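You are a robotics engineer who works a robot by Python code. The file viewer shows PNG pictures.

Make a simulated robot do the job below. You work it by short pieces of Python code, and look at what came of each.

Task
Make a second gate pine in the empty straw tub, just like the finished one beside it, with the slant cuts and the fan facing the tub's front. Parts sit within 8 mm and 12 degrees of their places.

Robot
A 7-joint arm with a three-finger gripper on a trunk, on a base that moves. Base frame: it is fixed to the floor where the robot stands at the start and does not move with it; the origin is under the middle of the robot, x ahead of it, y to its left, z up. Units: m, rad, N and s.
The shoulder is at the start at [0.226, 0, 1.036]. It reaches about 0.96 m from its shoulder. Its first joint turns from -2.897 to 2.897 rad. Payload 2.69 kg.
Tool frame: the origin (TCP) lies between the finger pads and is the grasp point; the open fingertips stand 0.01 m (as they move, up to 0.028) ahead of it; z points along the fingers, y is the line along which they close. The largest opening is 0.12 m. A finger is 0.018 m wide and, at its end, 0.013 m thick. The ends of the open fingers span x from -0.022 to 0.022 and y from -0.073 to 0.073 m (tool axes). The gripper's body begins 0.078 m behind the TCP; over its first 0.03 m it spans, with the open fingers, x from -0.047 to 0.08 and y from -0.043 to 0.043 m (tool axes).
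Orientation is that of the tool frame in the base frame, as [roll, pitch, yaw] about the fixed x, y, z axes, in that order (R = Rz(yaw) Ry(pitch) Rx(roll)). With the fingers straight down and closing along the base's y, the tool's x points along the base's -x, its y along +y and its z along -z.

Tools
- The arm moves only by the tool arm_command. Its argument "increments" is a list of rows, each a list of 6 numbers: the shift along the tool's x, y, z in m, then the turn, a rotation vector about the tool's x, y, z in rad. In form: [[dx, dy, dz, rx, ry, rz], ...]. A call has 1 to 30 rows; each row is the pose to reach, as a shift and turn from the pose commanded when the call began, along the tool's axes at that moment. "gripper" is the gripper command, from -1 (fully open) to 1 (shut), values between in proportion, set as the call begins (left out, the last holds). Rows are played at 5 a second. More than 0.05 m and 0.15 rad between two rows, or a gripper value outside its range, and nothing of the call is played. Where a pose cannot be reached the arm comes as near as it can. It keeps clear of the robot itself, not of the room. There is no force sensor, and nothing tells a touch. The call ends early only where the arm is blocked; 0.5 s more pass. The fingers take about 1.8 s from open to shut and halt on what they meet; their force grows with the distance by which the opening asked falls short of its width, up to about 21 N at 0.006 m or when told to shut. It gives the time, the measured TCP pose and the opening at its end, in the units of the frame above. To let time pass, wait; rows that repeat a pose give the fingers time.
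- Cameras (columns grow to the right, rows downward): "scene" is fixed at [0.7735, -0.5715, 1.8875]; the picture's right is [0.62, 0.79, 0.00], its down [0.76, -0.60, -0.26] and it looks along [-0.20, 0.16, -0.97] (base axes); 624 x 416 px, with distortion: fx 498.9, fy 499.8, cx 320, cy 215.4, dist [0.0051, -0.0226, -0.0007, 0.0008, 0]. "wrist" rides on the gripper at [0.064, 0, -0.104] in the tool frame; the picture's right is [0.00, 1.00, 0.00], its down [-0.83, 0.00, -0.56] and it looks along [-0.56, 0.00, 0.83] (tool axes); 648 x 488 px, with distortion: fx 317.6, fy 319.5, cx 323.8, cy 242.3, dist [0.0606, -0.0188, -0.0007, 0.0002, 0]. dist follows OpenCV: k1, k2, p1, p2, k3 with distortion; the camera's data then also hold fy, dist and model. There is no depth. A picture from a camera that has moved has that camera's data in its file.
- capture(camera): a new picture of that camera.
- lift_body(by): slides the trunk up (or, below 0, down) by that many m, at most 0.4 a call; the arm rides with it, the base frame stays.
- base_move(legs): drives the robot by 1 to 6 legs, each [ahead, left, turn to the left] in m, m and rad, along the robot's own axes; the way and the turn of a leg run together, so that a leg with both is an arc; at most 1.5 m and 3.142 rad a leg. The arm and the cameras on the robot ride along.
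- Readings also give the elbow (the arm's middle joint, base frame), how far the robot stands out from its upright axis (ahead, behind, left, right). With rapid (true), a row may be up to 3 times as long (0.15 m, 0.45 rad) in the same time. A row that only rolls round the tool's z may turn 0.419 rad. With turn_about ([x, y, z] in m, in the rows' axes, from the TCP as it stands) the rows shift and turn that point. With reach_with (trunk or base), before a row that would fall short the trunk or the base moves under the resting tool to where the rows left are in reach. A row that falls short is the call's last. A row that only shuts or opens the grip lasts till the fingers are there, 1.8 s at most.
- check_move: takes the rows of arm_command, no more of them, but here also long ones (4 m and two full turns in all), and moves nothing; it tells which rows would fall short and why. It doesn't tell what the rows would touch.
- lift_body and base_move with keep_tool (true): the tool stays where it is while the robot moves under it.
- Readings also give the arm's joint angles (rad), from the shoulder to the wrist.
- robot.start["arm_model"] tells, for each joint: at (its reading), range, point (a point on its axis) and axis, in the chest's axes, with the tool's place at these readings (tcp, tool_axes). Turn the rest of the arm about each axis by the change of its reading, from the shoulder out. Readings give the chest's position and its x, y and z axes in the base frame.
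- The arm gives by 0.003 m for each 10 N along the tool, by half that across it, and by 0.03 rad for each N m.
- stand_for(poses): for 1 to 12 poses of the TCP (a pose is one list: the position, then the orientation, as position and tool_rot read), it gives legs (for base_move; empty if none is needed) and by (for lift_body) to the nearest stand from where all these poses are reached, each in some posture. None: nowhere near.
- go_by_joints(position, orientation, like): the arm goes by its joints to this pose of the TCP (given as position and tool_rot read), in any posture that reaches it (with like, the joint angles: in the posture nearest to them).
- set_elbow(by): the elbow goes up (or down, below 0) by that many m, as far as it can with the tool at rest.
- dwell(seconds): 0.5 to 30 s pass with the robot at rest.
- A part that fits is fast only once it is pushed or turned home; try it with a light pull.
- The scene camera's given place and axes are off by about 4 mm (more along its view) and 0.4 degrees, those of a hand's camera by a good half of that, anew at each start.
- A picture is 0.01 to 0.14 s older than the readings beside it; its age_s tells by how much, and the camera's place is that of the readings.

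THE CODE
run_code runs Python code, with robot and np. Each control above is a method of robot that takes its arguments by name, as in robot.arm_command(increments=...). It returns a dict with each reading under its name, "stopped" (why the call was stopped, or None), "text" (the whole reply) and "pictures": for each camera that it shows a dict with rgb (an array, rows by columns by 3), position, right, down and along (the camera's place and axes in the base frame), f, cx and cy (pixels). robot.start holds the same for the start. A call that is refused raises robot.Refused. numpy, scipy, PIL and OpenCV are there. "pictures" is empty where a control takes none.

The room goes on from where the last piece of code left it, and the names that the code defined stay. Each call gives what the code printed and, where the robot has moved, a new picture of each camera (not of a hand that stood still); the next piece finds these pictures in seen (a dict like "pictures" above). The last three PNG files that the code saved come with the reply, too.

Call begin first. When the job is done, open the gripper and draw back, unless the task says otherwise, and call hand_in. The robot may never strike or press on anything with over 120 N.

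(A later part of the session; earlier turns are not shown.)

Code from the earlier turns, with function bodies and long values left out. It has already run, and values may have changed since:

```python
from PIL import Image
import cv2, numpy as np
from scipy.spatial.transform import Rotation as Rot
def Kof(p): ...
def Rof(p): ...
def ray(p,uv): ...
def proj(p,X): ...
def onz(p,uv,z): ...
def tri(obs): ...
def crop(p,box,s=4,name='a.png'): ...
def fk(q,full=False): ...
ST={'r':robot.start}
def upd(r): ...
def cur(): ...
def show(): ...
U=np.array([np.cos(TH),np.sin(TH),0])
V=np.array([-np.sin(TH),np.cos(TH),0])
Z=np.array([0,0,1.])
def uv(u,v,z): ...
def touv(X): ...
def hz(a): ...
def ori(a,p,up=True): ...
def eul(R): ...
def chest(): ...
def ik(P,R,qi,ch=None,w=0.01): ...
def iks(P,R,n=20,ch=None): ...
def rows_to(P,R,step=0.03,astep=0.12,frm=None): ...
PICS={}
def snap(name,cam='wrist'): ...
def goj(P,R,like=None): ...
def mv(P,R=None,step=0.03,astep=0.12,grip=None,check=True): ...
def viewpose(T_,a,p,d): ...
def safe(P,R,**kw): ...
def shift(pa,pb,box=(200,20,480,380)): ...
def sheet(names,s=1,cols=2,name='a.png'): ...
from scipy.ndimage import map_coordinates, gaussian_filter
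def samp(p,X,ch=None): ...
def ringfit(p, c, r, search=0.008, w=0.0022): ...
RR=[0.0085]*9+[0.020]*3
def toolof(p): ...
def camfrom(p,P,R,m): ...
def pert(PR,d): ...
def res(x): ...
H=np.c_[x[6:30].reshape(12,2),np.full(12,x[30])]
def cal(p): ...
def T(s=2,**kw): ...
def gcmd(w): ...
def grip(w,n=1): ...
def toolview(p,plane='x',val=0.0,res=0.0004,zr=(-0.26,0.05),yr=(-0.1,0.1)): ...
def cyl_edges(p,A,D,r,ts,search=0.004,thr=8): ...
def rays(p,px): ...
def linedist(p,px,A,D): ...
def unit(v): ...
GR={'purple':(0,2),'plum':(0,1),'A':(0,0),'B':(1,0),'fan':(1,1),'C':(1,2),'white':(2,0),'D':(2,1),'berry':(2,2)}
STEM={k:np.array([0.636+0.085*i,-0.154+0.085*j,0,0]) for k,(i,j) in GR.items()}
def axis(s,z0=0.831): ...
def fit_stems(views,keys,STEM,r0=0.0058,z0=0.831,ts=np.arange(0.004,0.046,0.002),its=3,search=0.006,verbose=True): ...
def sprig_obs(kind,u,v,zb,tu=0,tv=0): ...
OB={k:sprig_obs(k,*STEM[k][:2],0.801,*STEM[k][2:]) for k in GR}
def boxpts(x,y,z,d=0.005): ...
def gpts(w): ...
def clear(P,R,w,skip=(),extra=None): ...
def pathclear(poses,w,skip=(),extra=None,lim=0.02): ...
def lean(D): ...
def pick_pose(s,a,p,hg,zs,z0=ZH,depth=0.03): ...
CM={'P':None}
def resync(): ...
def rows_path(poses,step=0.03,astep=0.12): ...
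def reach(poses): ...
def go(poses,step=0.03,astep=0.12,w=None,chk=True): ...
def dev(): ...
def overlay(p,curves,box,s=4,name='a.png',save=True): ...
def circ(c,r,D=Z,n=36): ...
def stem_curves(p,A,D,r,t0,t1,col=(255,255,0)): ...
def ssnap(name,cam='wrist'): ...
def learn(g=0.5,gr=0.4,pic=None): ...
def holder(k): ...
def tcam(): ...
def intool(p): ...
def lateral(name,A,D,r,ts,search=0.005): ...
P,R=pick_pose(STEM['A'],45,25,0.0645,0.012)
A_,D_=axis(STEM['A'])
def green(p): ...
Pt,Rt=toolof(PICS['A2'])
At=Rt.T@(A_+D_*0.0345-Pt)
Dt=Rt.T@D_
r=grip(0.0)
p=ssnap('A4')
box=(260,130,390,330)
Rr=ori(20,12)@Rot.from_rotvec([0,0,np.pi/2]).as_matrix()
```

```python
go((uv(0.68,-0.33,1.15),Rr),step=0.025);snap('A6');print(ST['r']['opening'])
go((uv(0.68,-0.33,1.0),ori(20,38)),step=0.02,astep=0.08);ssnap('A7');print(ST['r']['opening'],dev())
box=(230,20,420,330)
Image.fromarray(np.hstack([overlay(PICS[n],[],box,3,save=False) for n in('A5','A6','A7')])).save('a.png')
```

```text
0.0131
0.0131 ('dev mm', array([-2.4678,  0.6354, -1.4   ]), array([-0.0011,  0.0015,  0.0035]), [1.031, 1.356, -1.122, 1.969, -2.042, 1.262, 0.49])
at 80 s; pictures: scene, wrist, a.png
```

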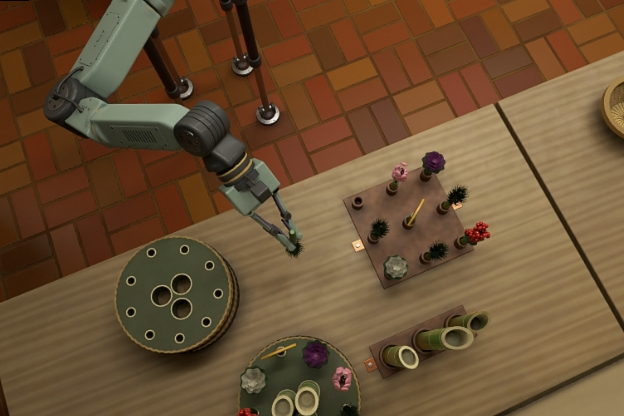

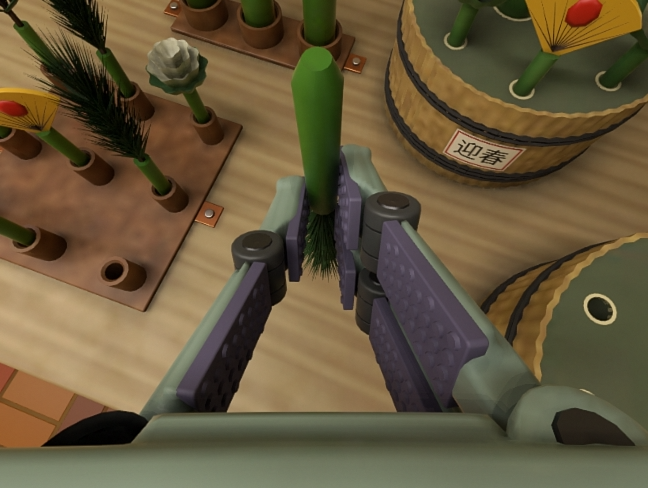

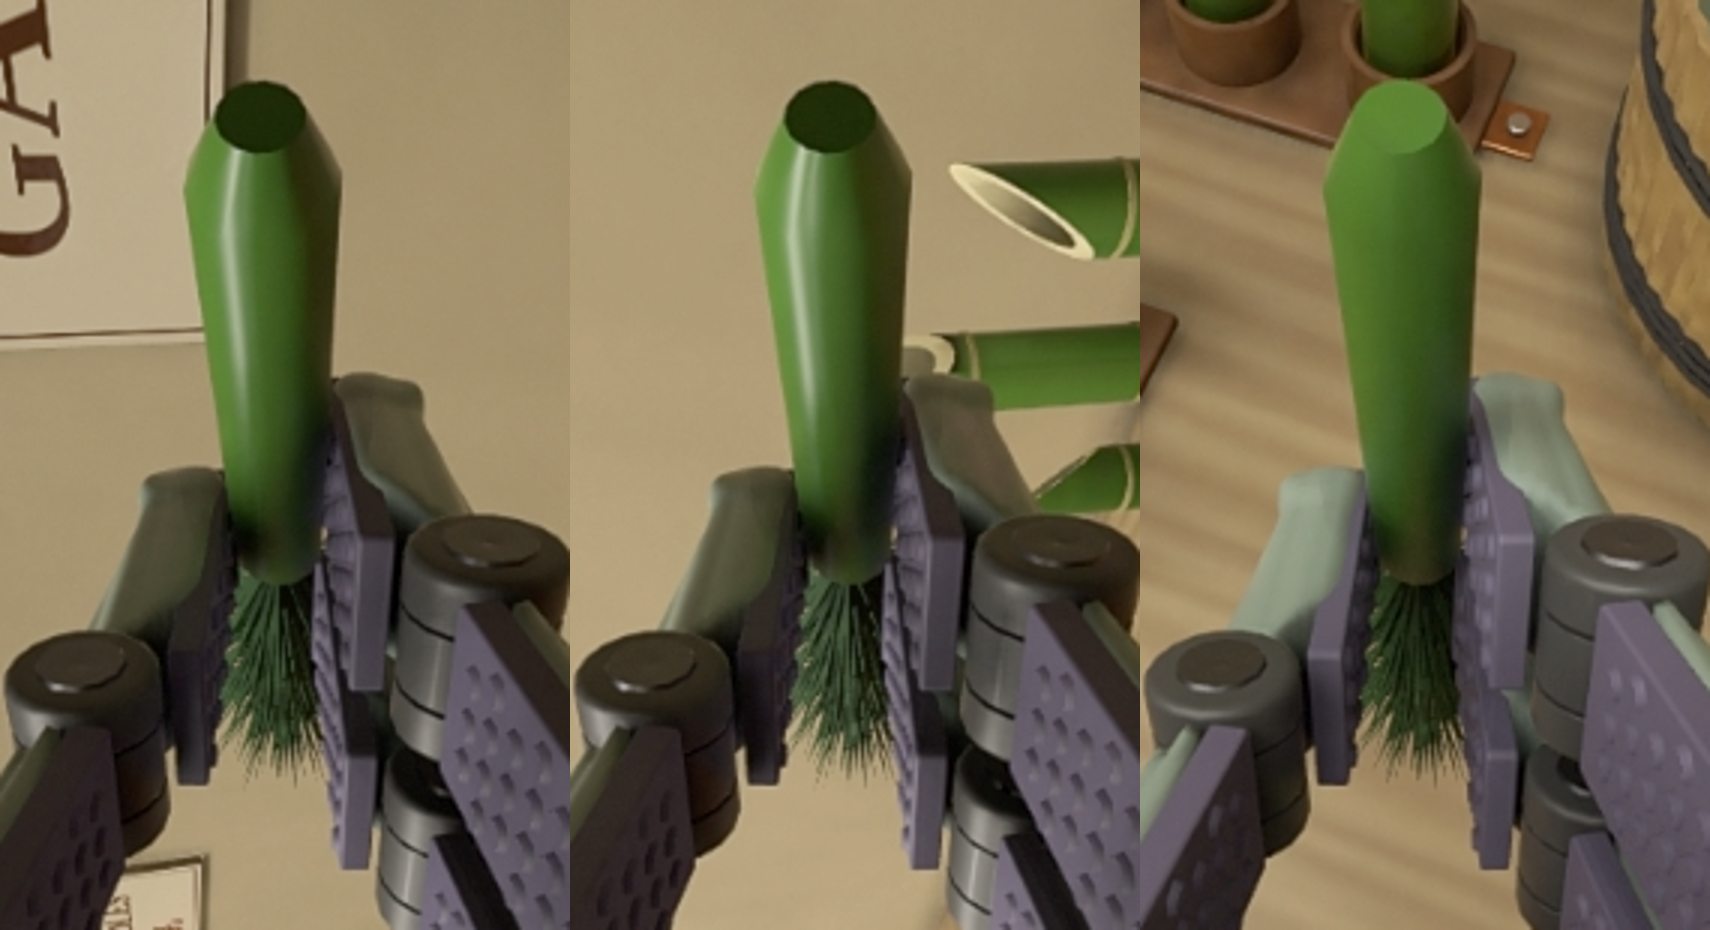

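```python
go((uv(0.68,-0.33,0.97),ori(20,75)),step=0.02,astep=0.06);ssnap('A8');print(ST['r']['opening'],dev())
upd(robot.dwell(seconds=4));snap('A9')
Image.fromarray(np.hstack([overlay(PICS[n],[],box,3,save=False) for n in('A7','A8','A9')])).save('a.png')
```

```text
0.0131 ('dev mm', array([-3.0196, -1.1689,  0.1   ]), array([-0.0033, -0.0015,  0.0018]), [0.757, 1.609, -1.196, 1.484, -1.665, 1.702, 0.363])
at 87 s; pictures: scene, wrist, a.png
```

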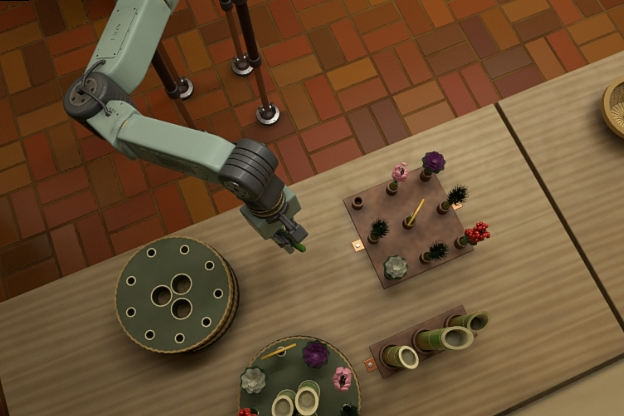

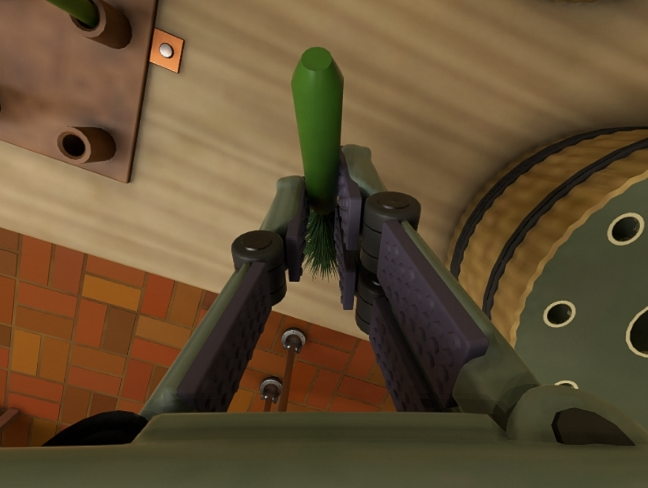

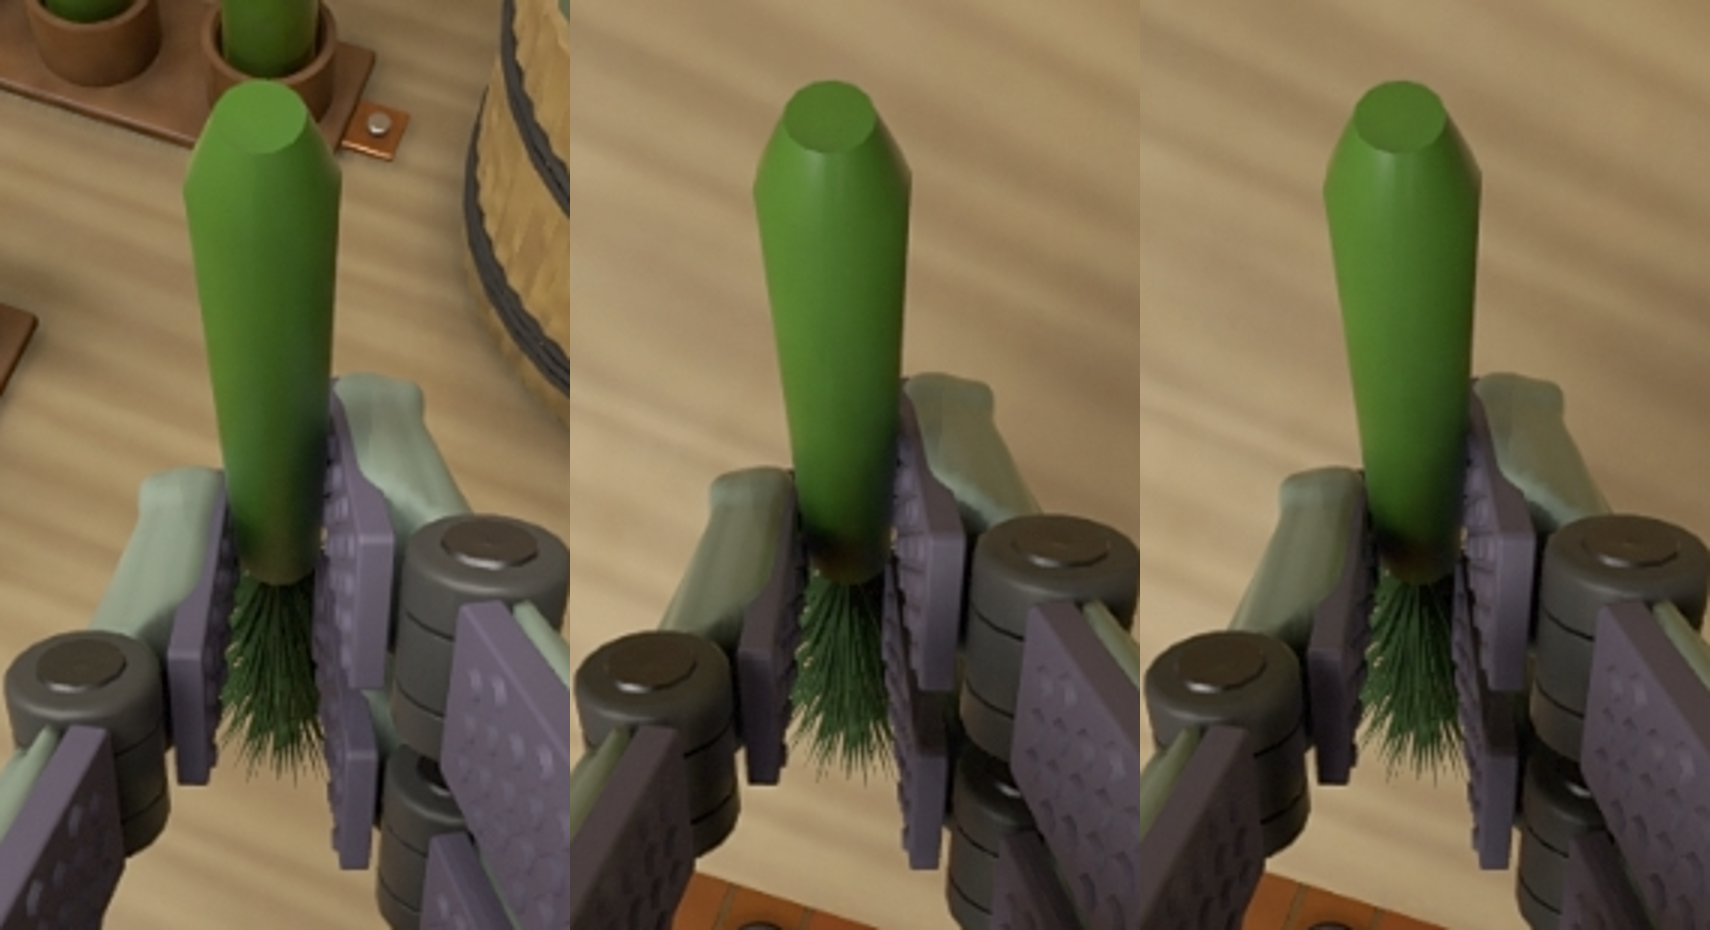

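```python
def rect(p,u0,u1,v0,v1,z,res=0.0005):
    uu,vv=np.meshgrid(np.arange(u1,u0,-res),np.arange(v1,v0,-res),indexing='ij');X=uu[...,None]*U+vv[...,None]*V+Z*z
    q=proj(p,X.reshape(-1,3)).reshape(uu.shape+(2,)).astype(np.float32);return cv2.remap(p['rgb'],q[...,0],q[...,1],cv2.INTER_CUBIC)
def ncc(a,b):
    a=a.astype(float).mean(2);b=b.astype(float).mean(2);a=gaussian_filter(a,2)-gaussian_filter(a,14);b=gaussian_filter(b,2)-gaussian_filter(b,14);return (a*b).sum()/np.sqrt((a*a).sum()*(b*b).sum())
zs_=np.arange(0.785,0.808,0.0005)
for a,b,reg in [('A9','A7',(0.70,0.78,-0.29,-0.23)),('A9','t7',(0.72,0.80,-0.42,-0.36)),('A9','t1',(0.72,0.80,-0.42,-0.34)),('A9','t6',(0.72,0.80,-0.42,-0.36)),('A9','r5',(0.72,0.78,-0.27,-0.22))]:
    pa,pb=cal(a),cal(b);c=[ncc(rect(pa,*reg,z),rect(pb,*reg,z)) for z in zs_];print(a,b,zs_[np.argmax(c)],max(c))
ims=[]
for n in ['A9','A7','A1','A0b','r4','r1']:
    p=cal(n);q=proj(p,uv(0.7215,-0.1918,0.80))[0].astype(int);ims.append(overlay(p,[],(q[0]-30,q[1]-30,q[0]+30,q[1]+30),10,save=False));print(n,q-30)
Image.fromarray(np.vstack([np.hstack(ims[:3]),np.hstack(ims[3:])])).save('a.png')
```

```text
A9 A7 0.8079999999999975 0.08918415682994996
A9 t7 0.7989999999999985 0.04875230869717523
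A9 t1 0.802999999999998 0.11895259819466643
A9 t6 0.785 -0.03347481862222643
A9 r5 0.7979999999999986 0.08756756772188305
A9 [141  21]
A7 [183 184]
A1 [428 152]
A0b [432 128]
r4 [365 342]
r1 [391 295]
at 87 s; pictures: a.png
```

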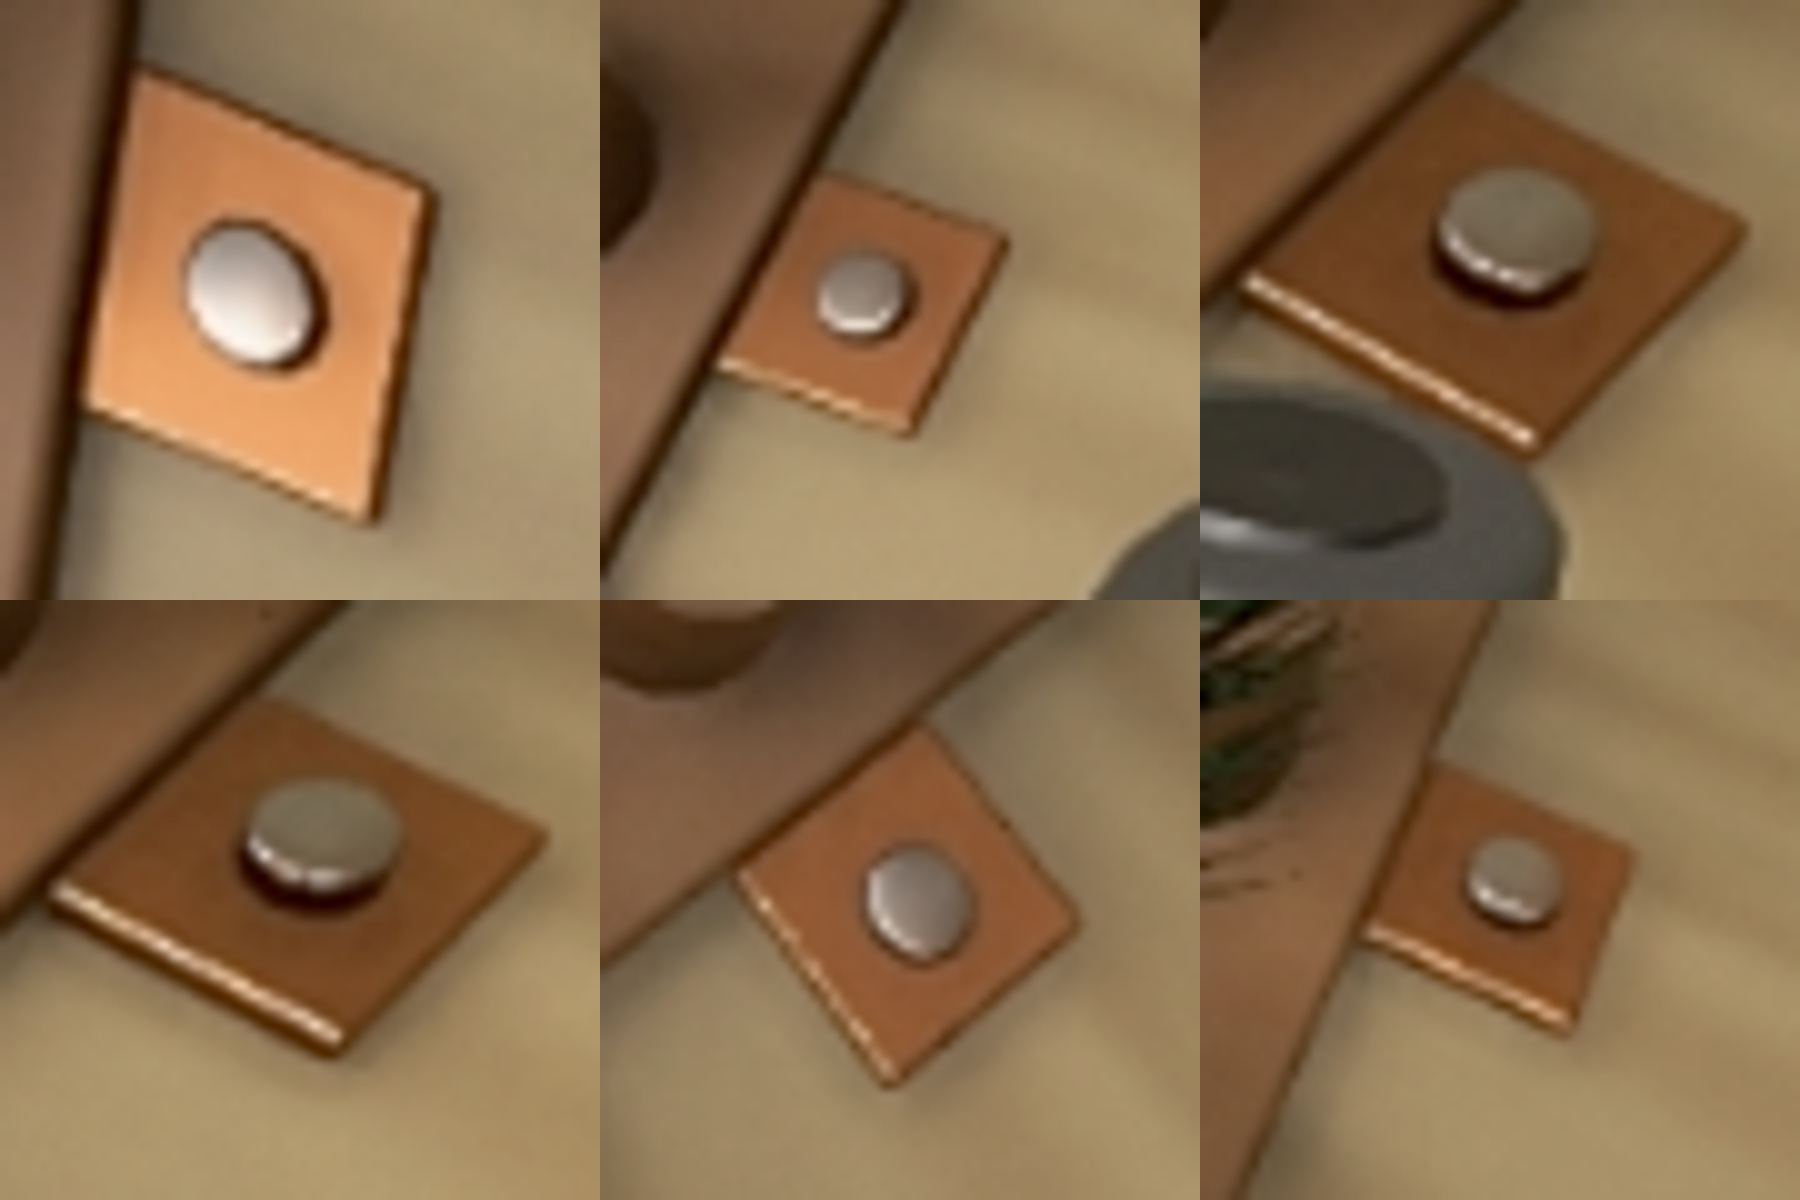

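```python
org={'A9':(141,21,0,0),'A7':(183,184,600,0),'A1':(428,152,1200,0),'A0b':(432,128,0,600),'r4':(365,342,600,600),'r1':(391,295,1200,600)}
def TT(d):
    X,e=tri([(cal(n),((v[0]-org[n][2])/10+org[n][0]-.45,(v[1]-org[n][3])/10+org[n][1]-.45)) for n,v in d.items()]);return touv(X),np.round(e,4)
print(TT({'A9':(378,524),'A7':(915,438),'A1':(1536,464),'A0b':(338,1060),'r4':(893,1090),'r1':(1573,1038)}))
print(TT({'A9':(253,293),'A7':(862,292),'A1':(1517,222),'A0b':(322,828),'r4':(918,901),'r1':(1514,877)}))
# in-hand pose of the flipped pine from the wrist picture
q=intool('A9');print(q['position'])
for nm,px,rad in (('tip',(230+(1400-1140)/3-.33,20+116/3-.33),None),):
    o,d=ray(q,px);print([(o+d*t) for t in (0.08,0.085,0.09)])
for a in (0,10,20,30):
    R=ori(a,52,False);P=uv(0.68,-0.33,0.84)
    o=iks(P,R,10);print(a,[np.round(k[0],2).tolist() for k in o if k[0][0]>0.3 and k[0][1]>1][:3])
```

```text
(array([ 0.7084, -0.2013,  0.8037]), array([0.0008, 0.0008, 0.0004, 0.0002, 0.0009, 0.0008]))
(array([ 0.72  , -0.1911,  0.808 ]), array([0.0009, 0.0007, 0.0007, 0.0001, 0.0008, 0.0006]))
[ 0.0627  0.0008 -0.1025]
[array([ 0.0562, -0.0005, -0.0227]), array([ 0.0558, -0.0006, -0.0178]), array([ 0.0554, -0.0007, -0.0128])]
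0 [[0.96, 1.39, -1.47, 1.92, 0.89, -1.34, 0.97], [0.93, 1.84, -1.79, 1.92, -2.04, 0.95, -1.91]]
10 [[0.96, 1.16, -1.29, 1.91, 0.86, -1.41, 0.61], [0.98, 1.85, -1.81, 1.91, -1.95, 0.82, -2.13]]
20 [[1.03, 1.72, -1.71, 1.88, 1.28, -0.83, 0.67], [0.95, 1.05, -1.17, 1.88, -2.24, 1.44, -2.82], [1.01, 1.84, -1.81, 1.88, -1.81, 0.71, -2.43]]
30 [[1.02, 1.86, -1.83, 1.83, 1.57, -0.62, 0.35], [1.0, 1.15, -1.25, 1.83, -2.03, 1.3, -2.98], [1.05, 1.74, -1.73, 1.83, -1.66, 0.74, -2.8]]
at 87 s; pictures: none, as the robot has not moved
```

```python
for n in ['A7','A9']:
    p=cal(n)
    for j in (1,2):
        f=ringfit(p,H[j],RR[j]);print(n,j,f and (touv(f['c']-H[j])*1000,f['r'],f['score']))
ims=[];org2={}
L=['t6','t5','r3','r6','A2','A4']
for i,n in enumerate(L):
    p=cal(n);q=proj(p,uv(0.7205,-0.1915,0.805))[0].astype(int);q=np.maximum(q,30)
    ims.append(overlay(p,[([uv(0.72,-0.1911,0.808)]*1,(255,0,0)),(circ(uv(0.72,-0.1911,0.808),0.0045),(255,0,0)),(circ(uv(0.7215,-0.1918,0.8015),0.0045),(0,0,255))],(q[0]-30,q[1]-30,q[0]+30,q[1]+30),10,save=False))
Image.fromarray(np.vstack([np.hstack(ims[:3]),np.hstack(ims[3:])])).save('a.png')
```

```text
A7 1 None
A7 2 None
A9 1 (array([-0.6576, -2.059 ,  0.    ]), np.float64(0.009023244817776685), 0.5075665712356567)
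A9 2 (array([ 0.5047, -1.6162,  0.    ]), np.float64(0.008302308841689886), 0.8805038332939148)
at 87 s; pictures: a.png
```

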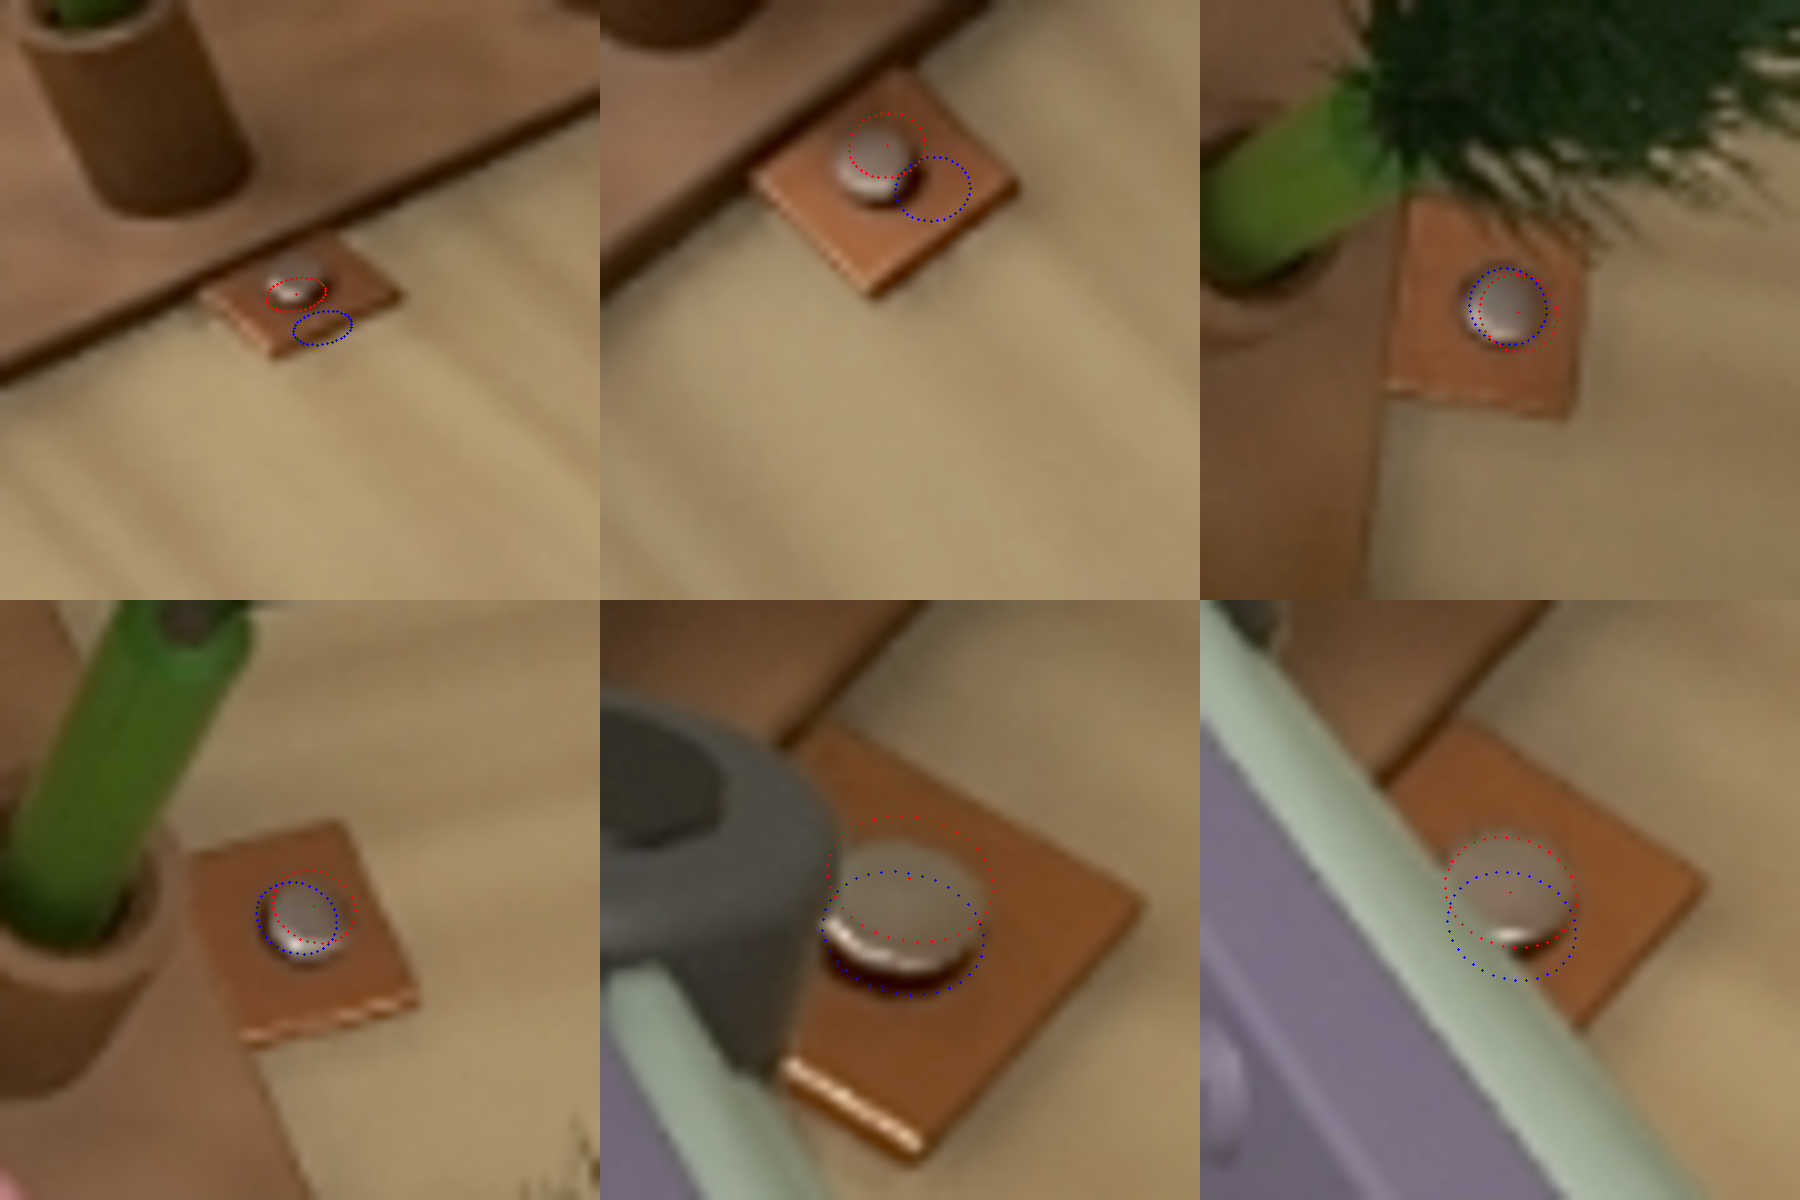

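```python
def tiles(L,X,half=30,s=8,cols=3,name='a.png',curves=None):
    ims=[];o={}
    for i,n in enumerate(L):
        p=cal(n);q=proj(p,X)[0].astype(int);o[n]=(q[0]-half,q[1]-half,(i%cols)*2*half*s,(i//cols)*2*half*s,s)
        ims.append(overlay(p,curves(p) if curves else [],(q[0]-half,q[1]-half,q[0]+half,q[1]+half),s,save=False))
    while len(ims)%cols: ims.append(ims[0]*0)
    Image.fromarray(np.vstack([np.hstack(ims[i:i+cols]) for i in range(0,len(ims),cols)])).save(name);return o
def TT(o,d):
    X,e=tri([(cal(n),((v[0]-o[n][2]+.5)/o[n][4]+o[n][0]-.5,(v[1]-o[n][3]+.5)/o[n][4]+o[n][1]-.5)) for n,v in d.items()]);return touv(X),np.round(e,4)
c=holder('A')
o1=tiles(['A4','A7','A9','A2','A1','t6'],c,40,7,curves=lambda p:[(circ(c,0.013),(0,255,255)),(circ(c+Z*0.003,0.013),(255,0,0))])
A_,D_=axis(STEM['B']);c2=A_+D_*0.048
o2=tiles(['A0b','A2','A4','A7','r5','r6'],c2,30,9,name='b.png',curves=lambda p:[(circ(c2,0.0063,D_),(0,255,255)),(circ(c2+D_*0.003,0.0063,D_),(255,0,0))])
```

```text
at 87 s; pictures: a.png, b.png
```

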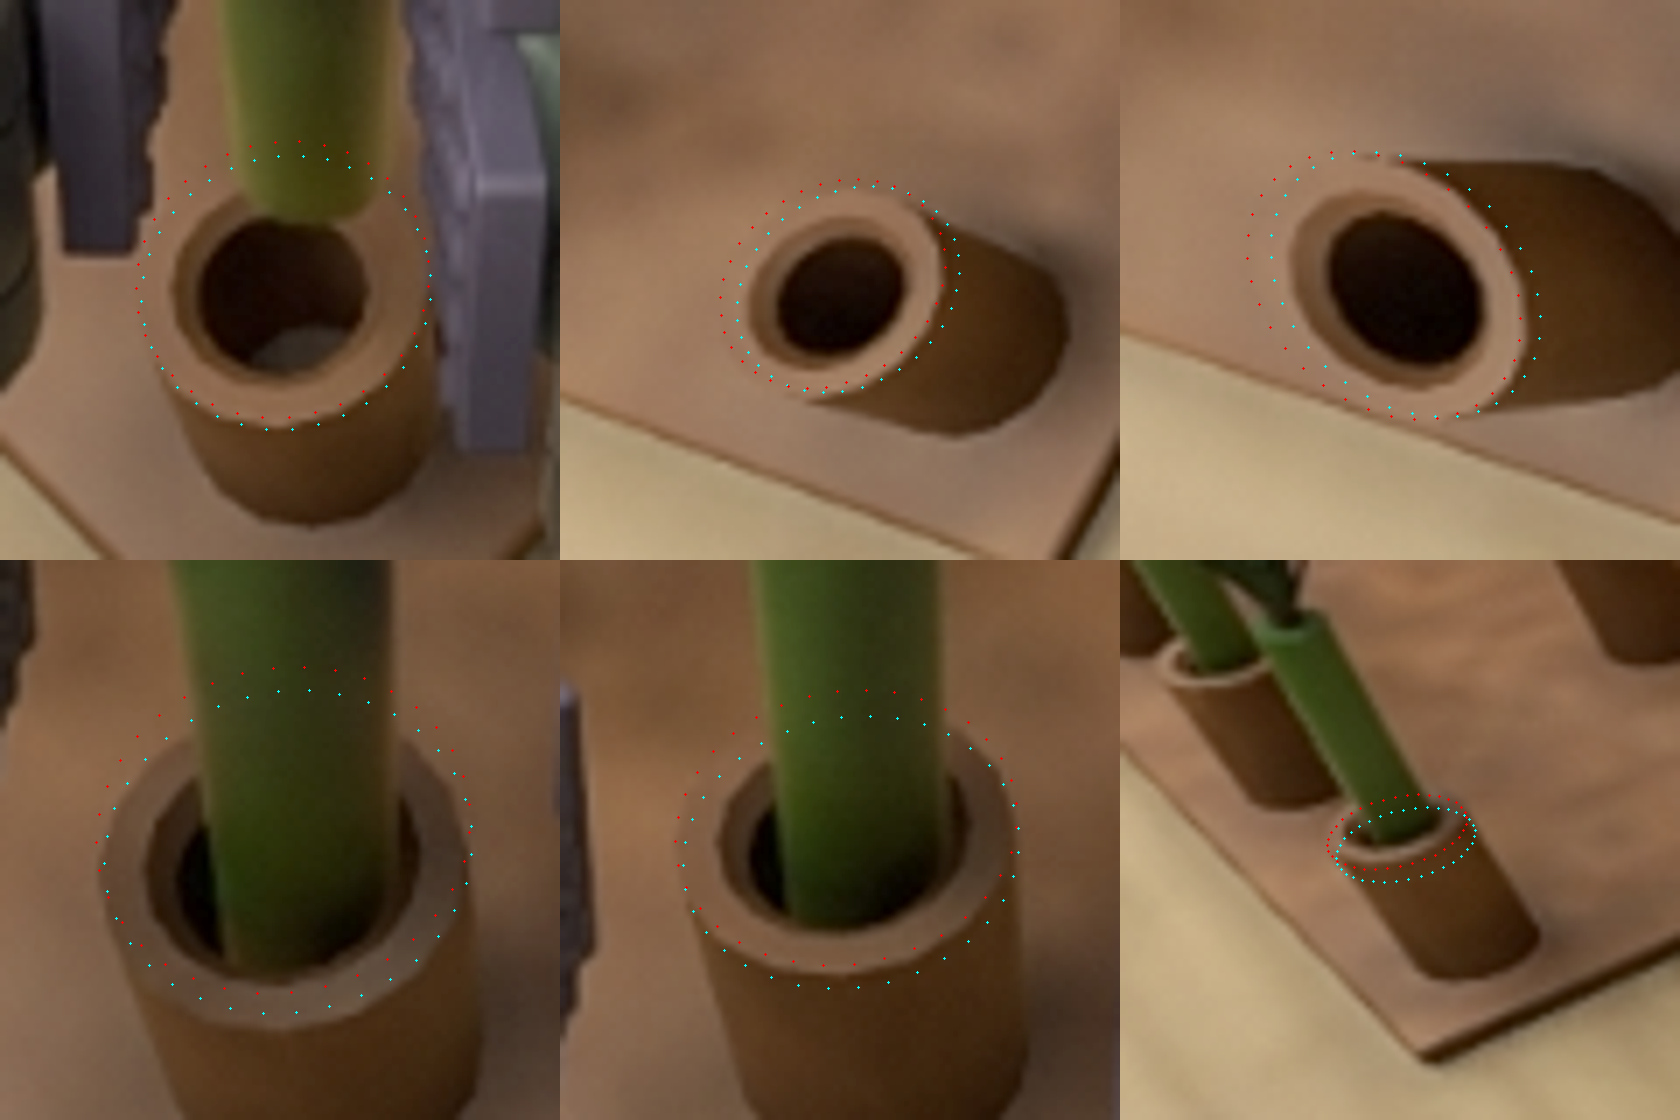

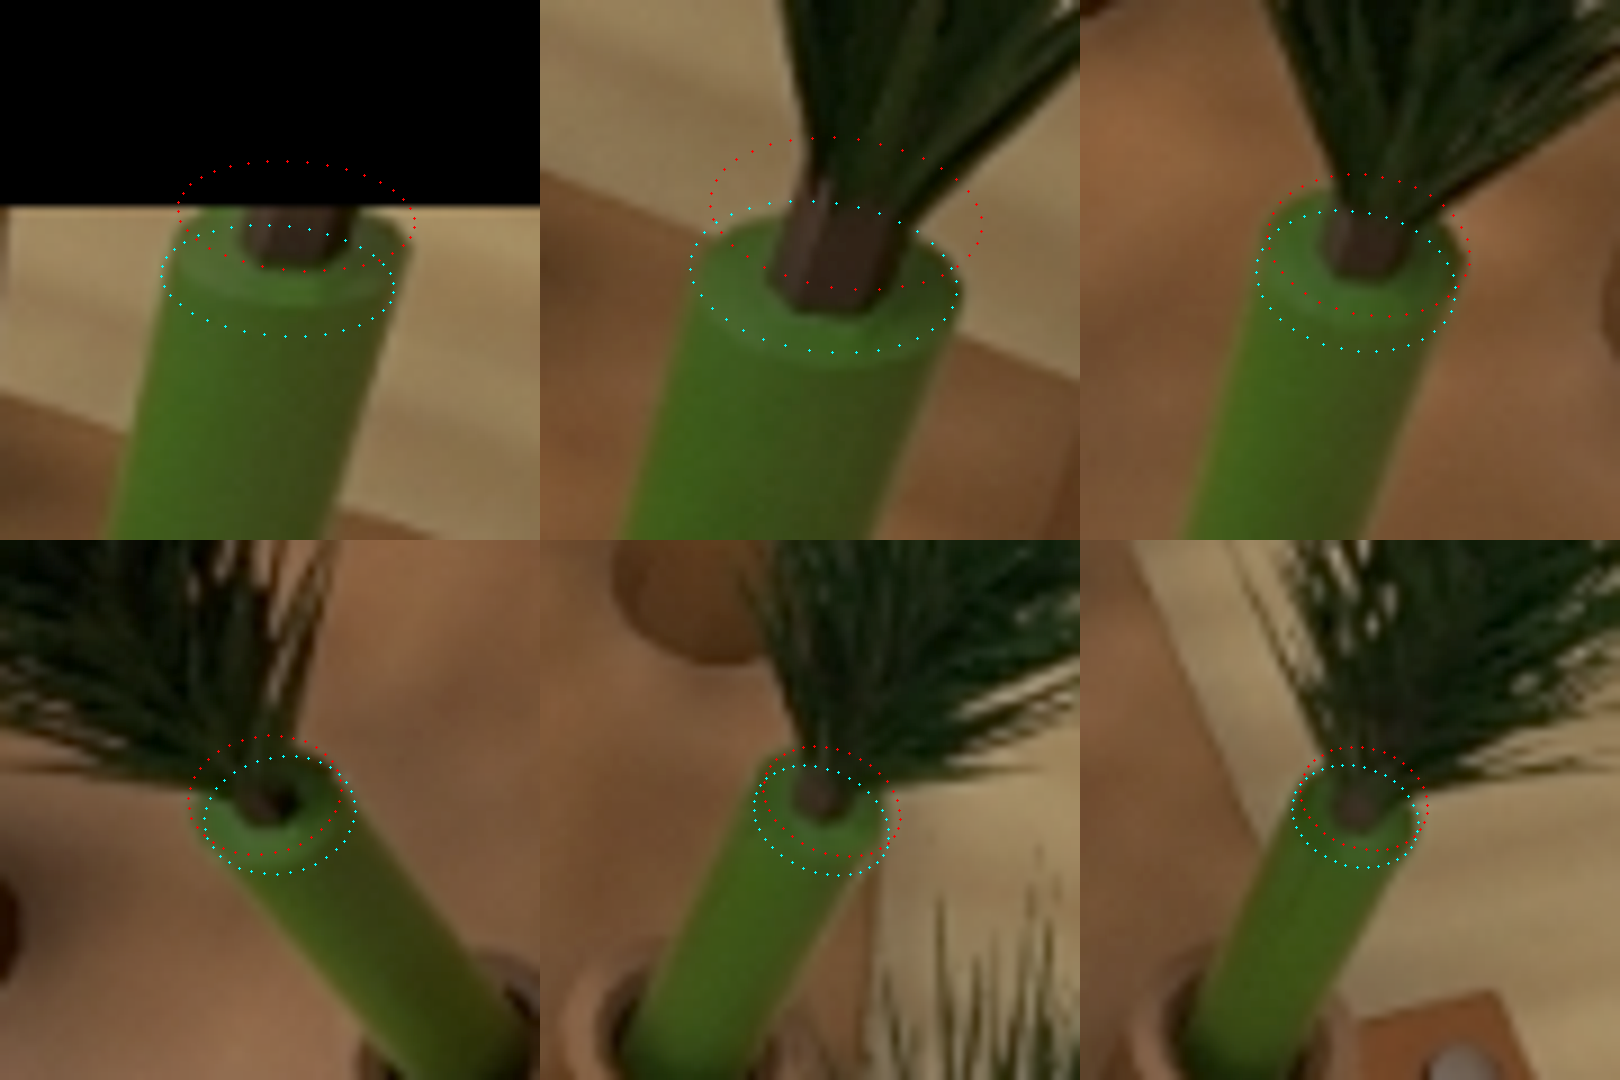

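```python
def holder(k): i,j=GR[k];return uv(0.6355+0.0848*i,-0.154+0.0848*j,0.8375)
OB['holders']=[(0.6355+0.0848*i,-0.154+0.0848*j,0.013,0.79,0.8375) for i in range(3) for j in range(3)]
OB['table']=[(0.9,-0.2,2.0,0.0,0.802)];del OB['A']
learn()
Ra=ori(10,60);P1=uv(0.68,-0.335,1.12)
go((P1,Ra),step=0.025,astep=0.08)
go([(P1,Ra@Rot.from_rotvec([0,0,-np.pi/2]).as_matrix()),(P1,ori(10,60,False))],astep=0.13);learn();print(dev())
Rl=ori(10,45,False);Pl=uv(0.68,-0.335,0.852)
print(pathclear([(P1,CM['R']),(Pl+Z*0.08,Rl),(Pl-Z*0.012,Rl)],0.05,lim=0.05))
go([(Pl+Z*0.08,Rl),(Pl,Rl)],step=0.02,astep=0.08);ssnap('A10');learn(pic='A10');print(dev(),ST['r']['opening'])
```

```text
Traceback (most recent call last):
  File "code38", line 8, in <module>
    go([(P1,Ra@Rot.from_rotvec([0,0,-np.pi/2]).as_matrix()),(P1,ori(10,60,False))],astep=0.13);learn();print(dev())
    ~~^^^^^^^^^^^^^^^^^^^^^^^^^^^^^^^^^^^^^^^^^^^^^^^^^^^^^^^^^^^^^^^^^^^^^^^^^^^^^^^^^^^^^^^^
  File "code24", line 74, in go
    if not ok: raise Exception(t)
               ^^^^^^^^^^^^^^^^^^
Exception: would fall short: row 8 (row 8: joint 6, 7 at its end (1 is at the shoulder); short by 0.001 m and 0.559 rad; another posture of the arm reaches the last pose; with reach_with the robot looks for a place from which the rows are in reach)
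at 88 s; pictures: scene, wrist
```

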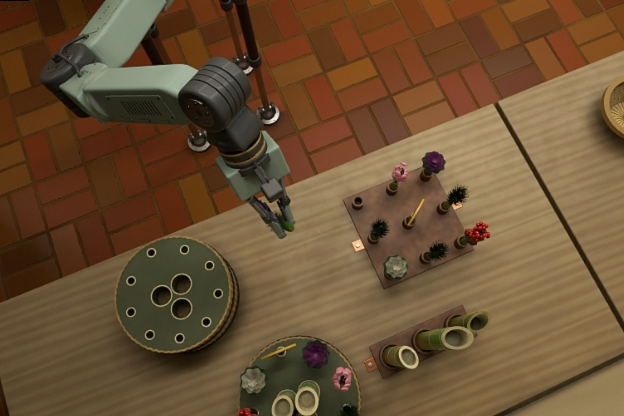

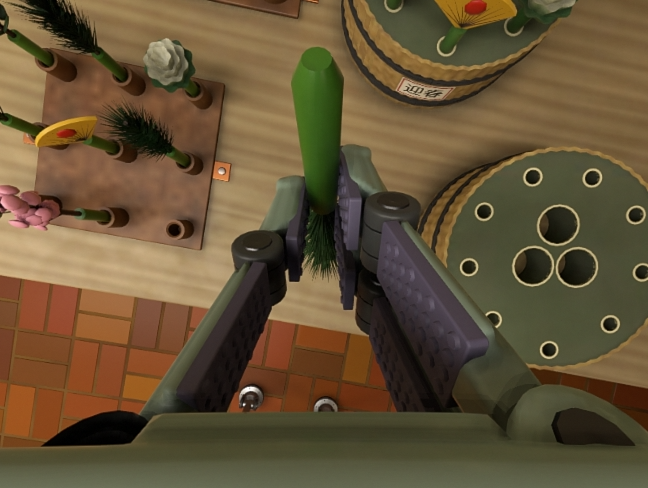

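```python
print(ST['r']['joint angles'])
go((P1,Ra@Rot.from_rotvec([0,0,-np.pi/2]).as_matrix()),astep=0.13);go((P1,ori(10,60,False)),astep=0.13);learn();print(dev())
Rl=ori(10,45,False);Pl=uv(0.68,-0.335,0.852)
print(pathclear([(P1,CM['R']),(Pl+Z*0.08,Rl),(Pl-Z*0.012,Rl)],0.05,lim=0.05))
go([(Pl+Z*0.08,Rl),(Pl,Rl)],step=0.02,astep=0.08);ssnap('A10');learn(pic='A10');print(dev(),ST['r']['opening'])
```

```text
[0.791, 1.775, -1.021, 1.499, -1.686, 1.686, 0.548]
('dev mm', array([-0.0266,  0.3884, -0.7   ]), array([0.0007, 0.0025, 0.003 ]), [0.817, 1.827, -1.082, 1.491, -1.621, 1.627, -2.594])
{'table': 2.6}
('dev mm', array([-1.4168, -0.6052, -1.    ]), array([ 0.0002, -0.0026, -0.0029]), [1.068, 1.354, -1.477, 1.984, -2.271, 1.159, -2.346]) 0.0131
at 98 s; pictures: scene, wrist
```

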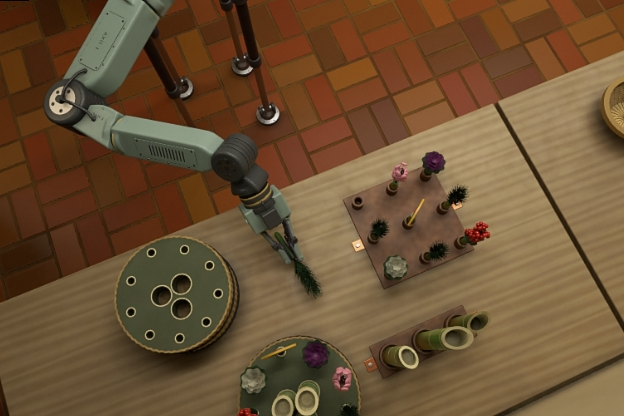

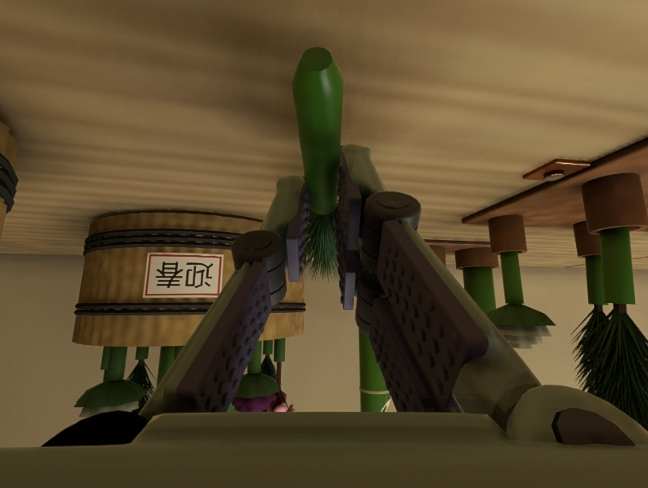

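```python
p=cal('A10');cv=[]
for k in ['white','B','D']:
    c=holder(k);cv+=[(circ(c,0.013),(0,255,255)),(circ(c-Z*0.031,0.013),(0,255,255))]
for k in ['B','D']:
    A_,D_=axis(STEM[k]);cv+=[(circ(A_+D_*0.049,0.0063,D_),(255,255,0))]
overlay(p,cv,(440,140,648,400),6,'a.png')
go((Pl-Z*0.0115,Rl),step=0.005);ssnap('A11');print(dev())
r=grip(0.02);ssnap('A12');r=grip(0.05);ssnap('A13')
go((CM['P']+Z*0.10,Rl),step=0.02);ssnap('A14')
sheet(['A11','A12','A13','A14'],name='b.png')
```

```text
('dev mm', array([-0.7028,  0.2073,  0.1   ]), array([ 0.0004, -0.0006, -0.0019]), [1.068, 1.34, -1.497, 1.981, -2.295, 1.145, -2.34])
at 104 s; pictures: scene, wrist, a.png, b.png
```

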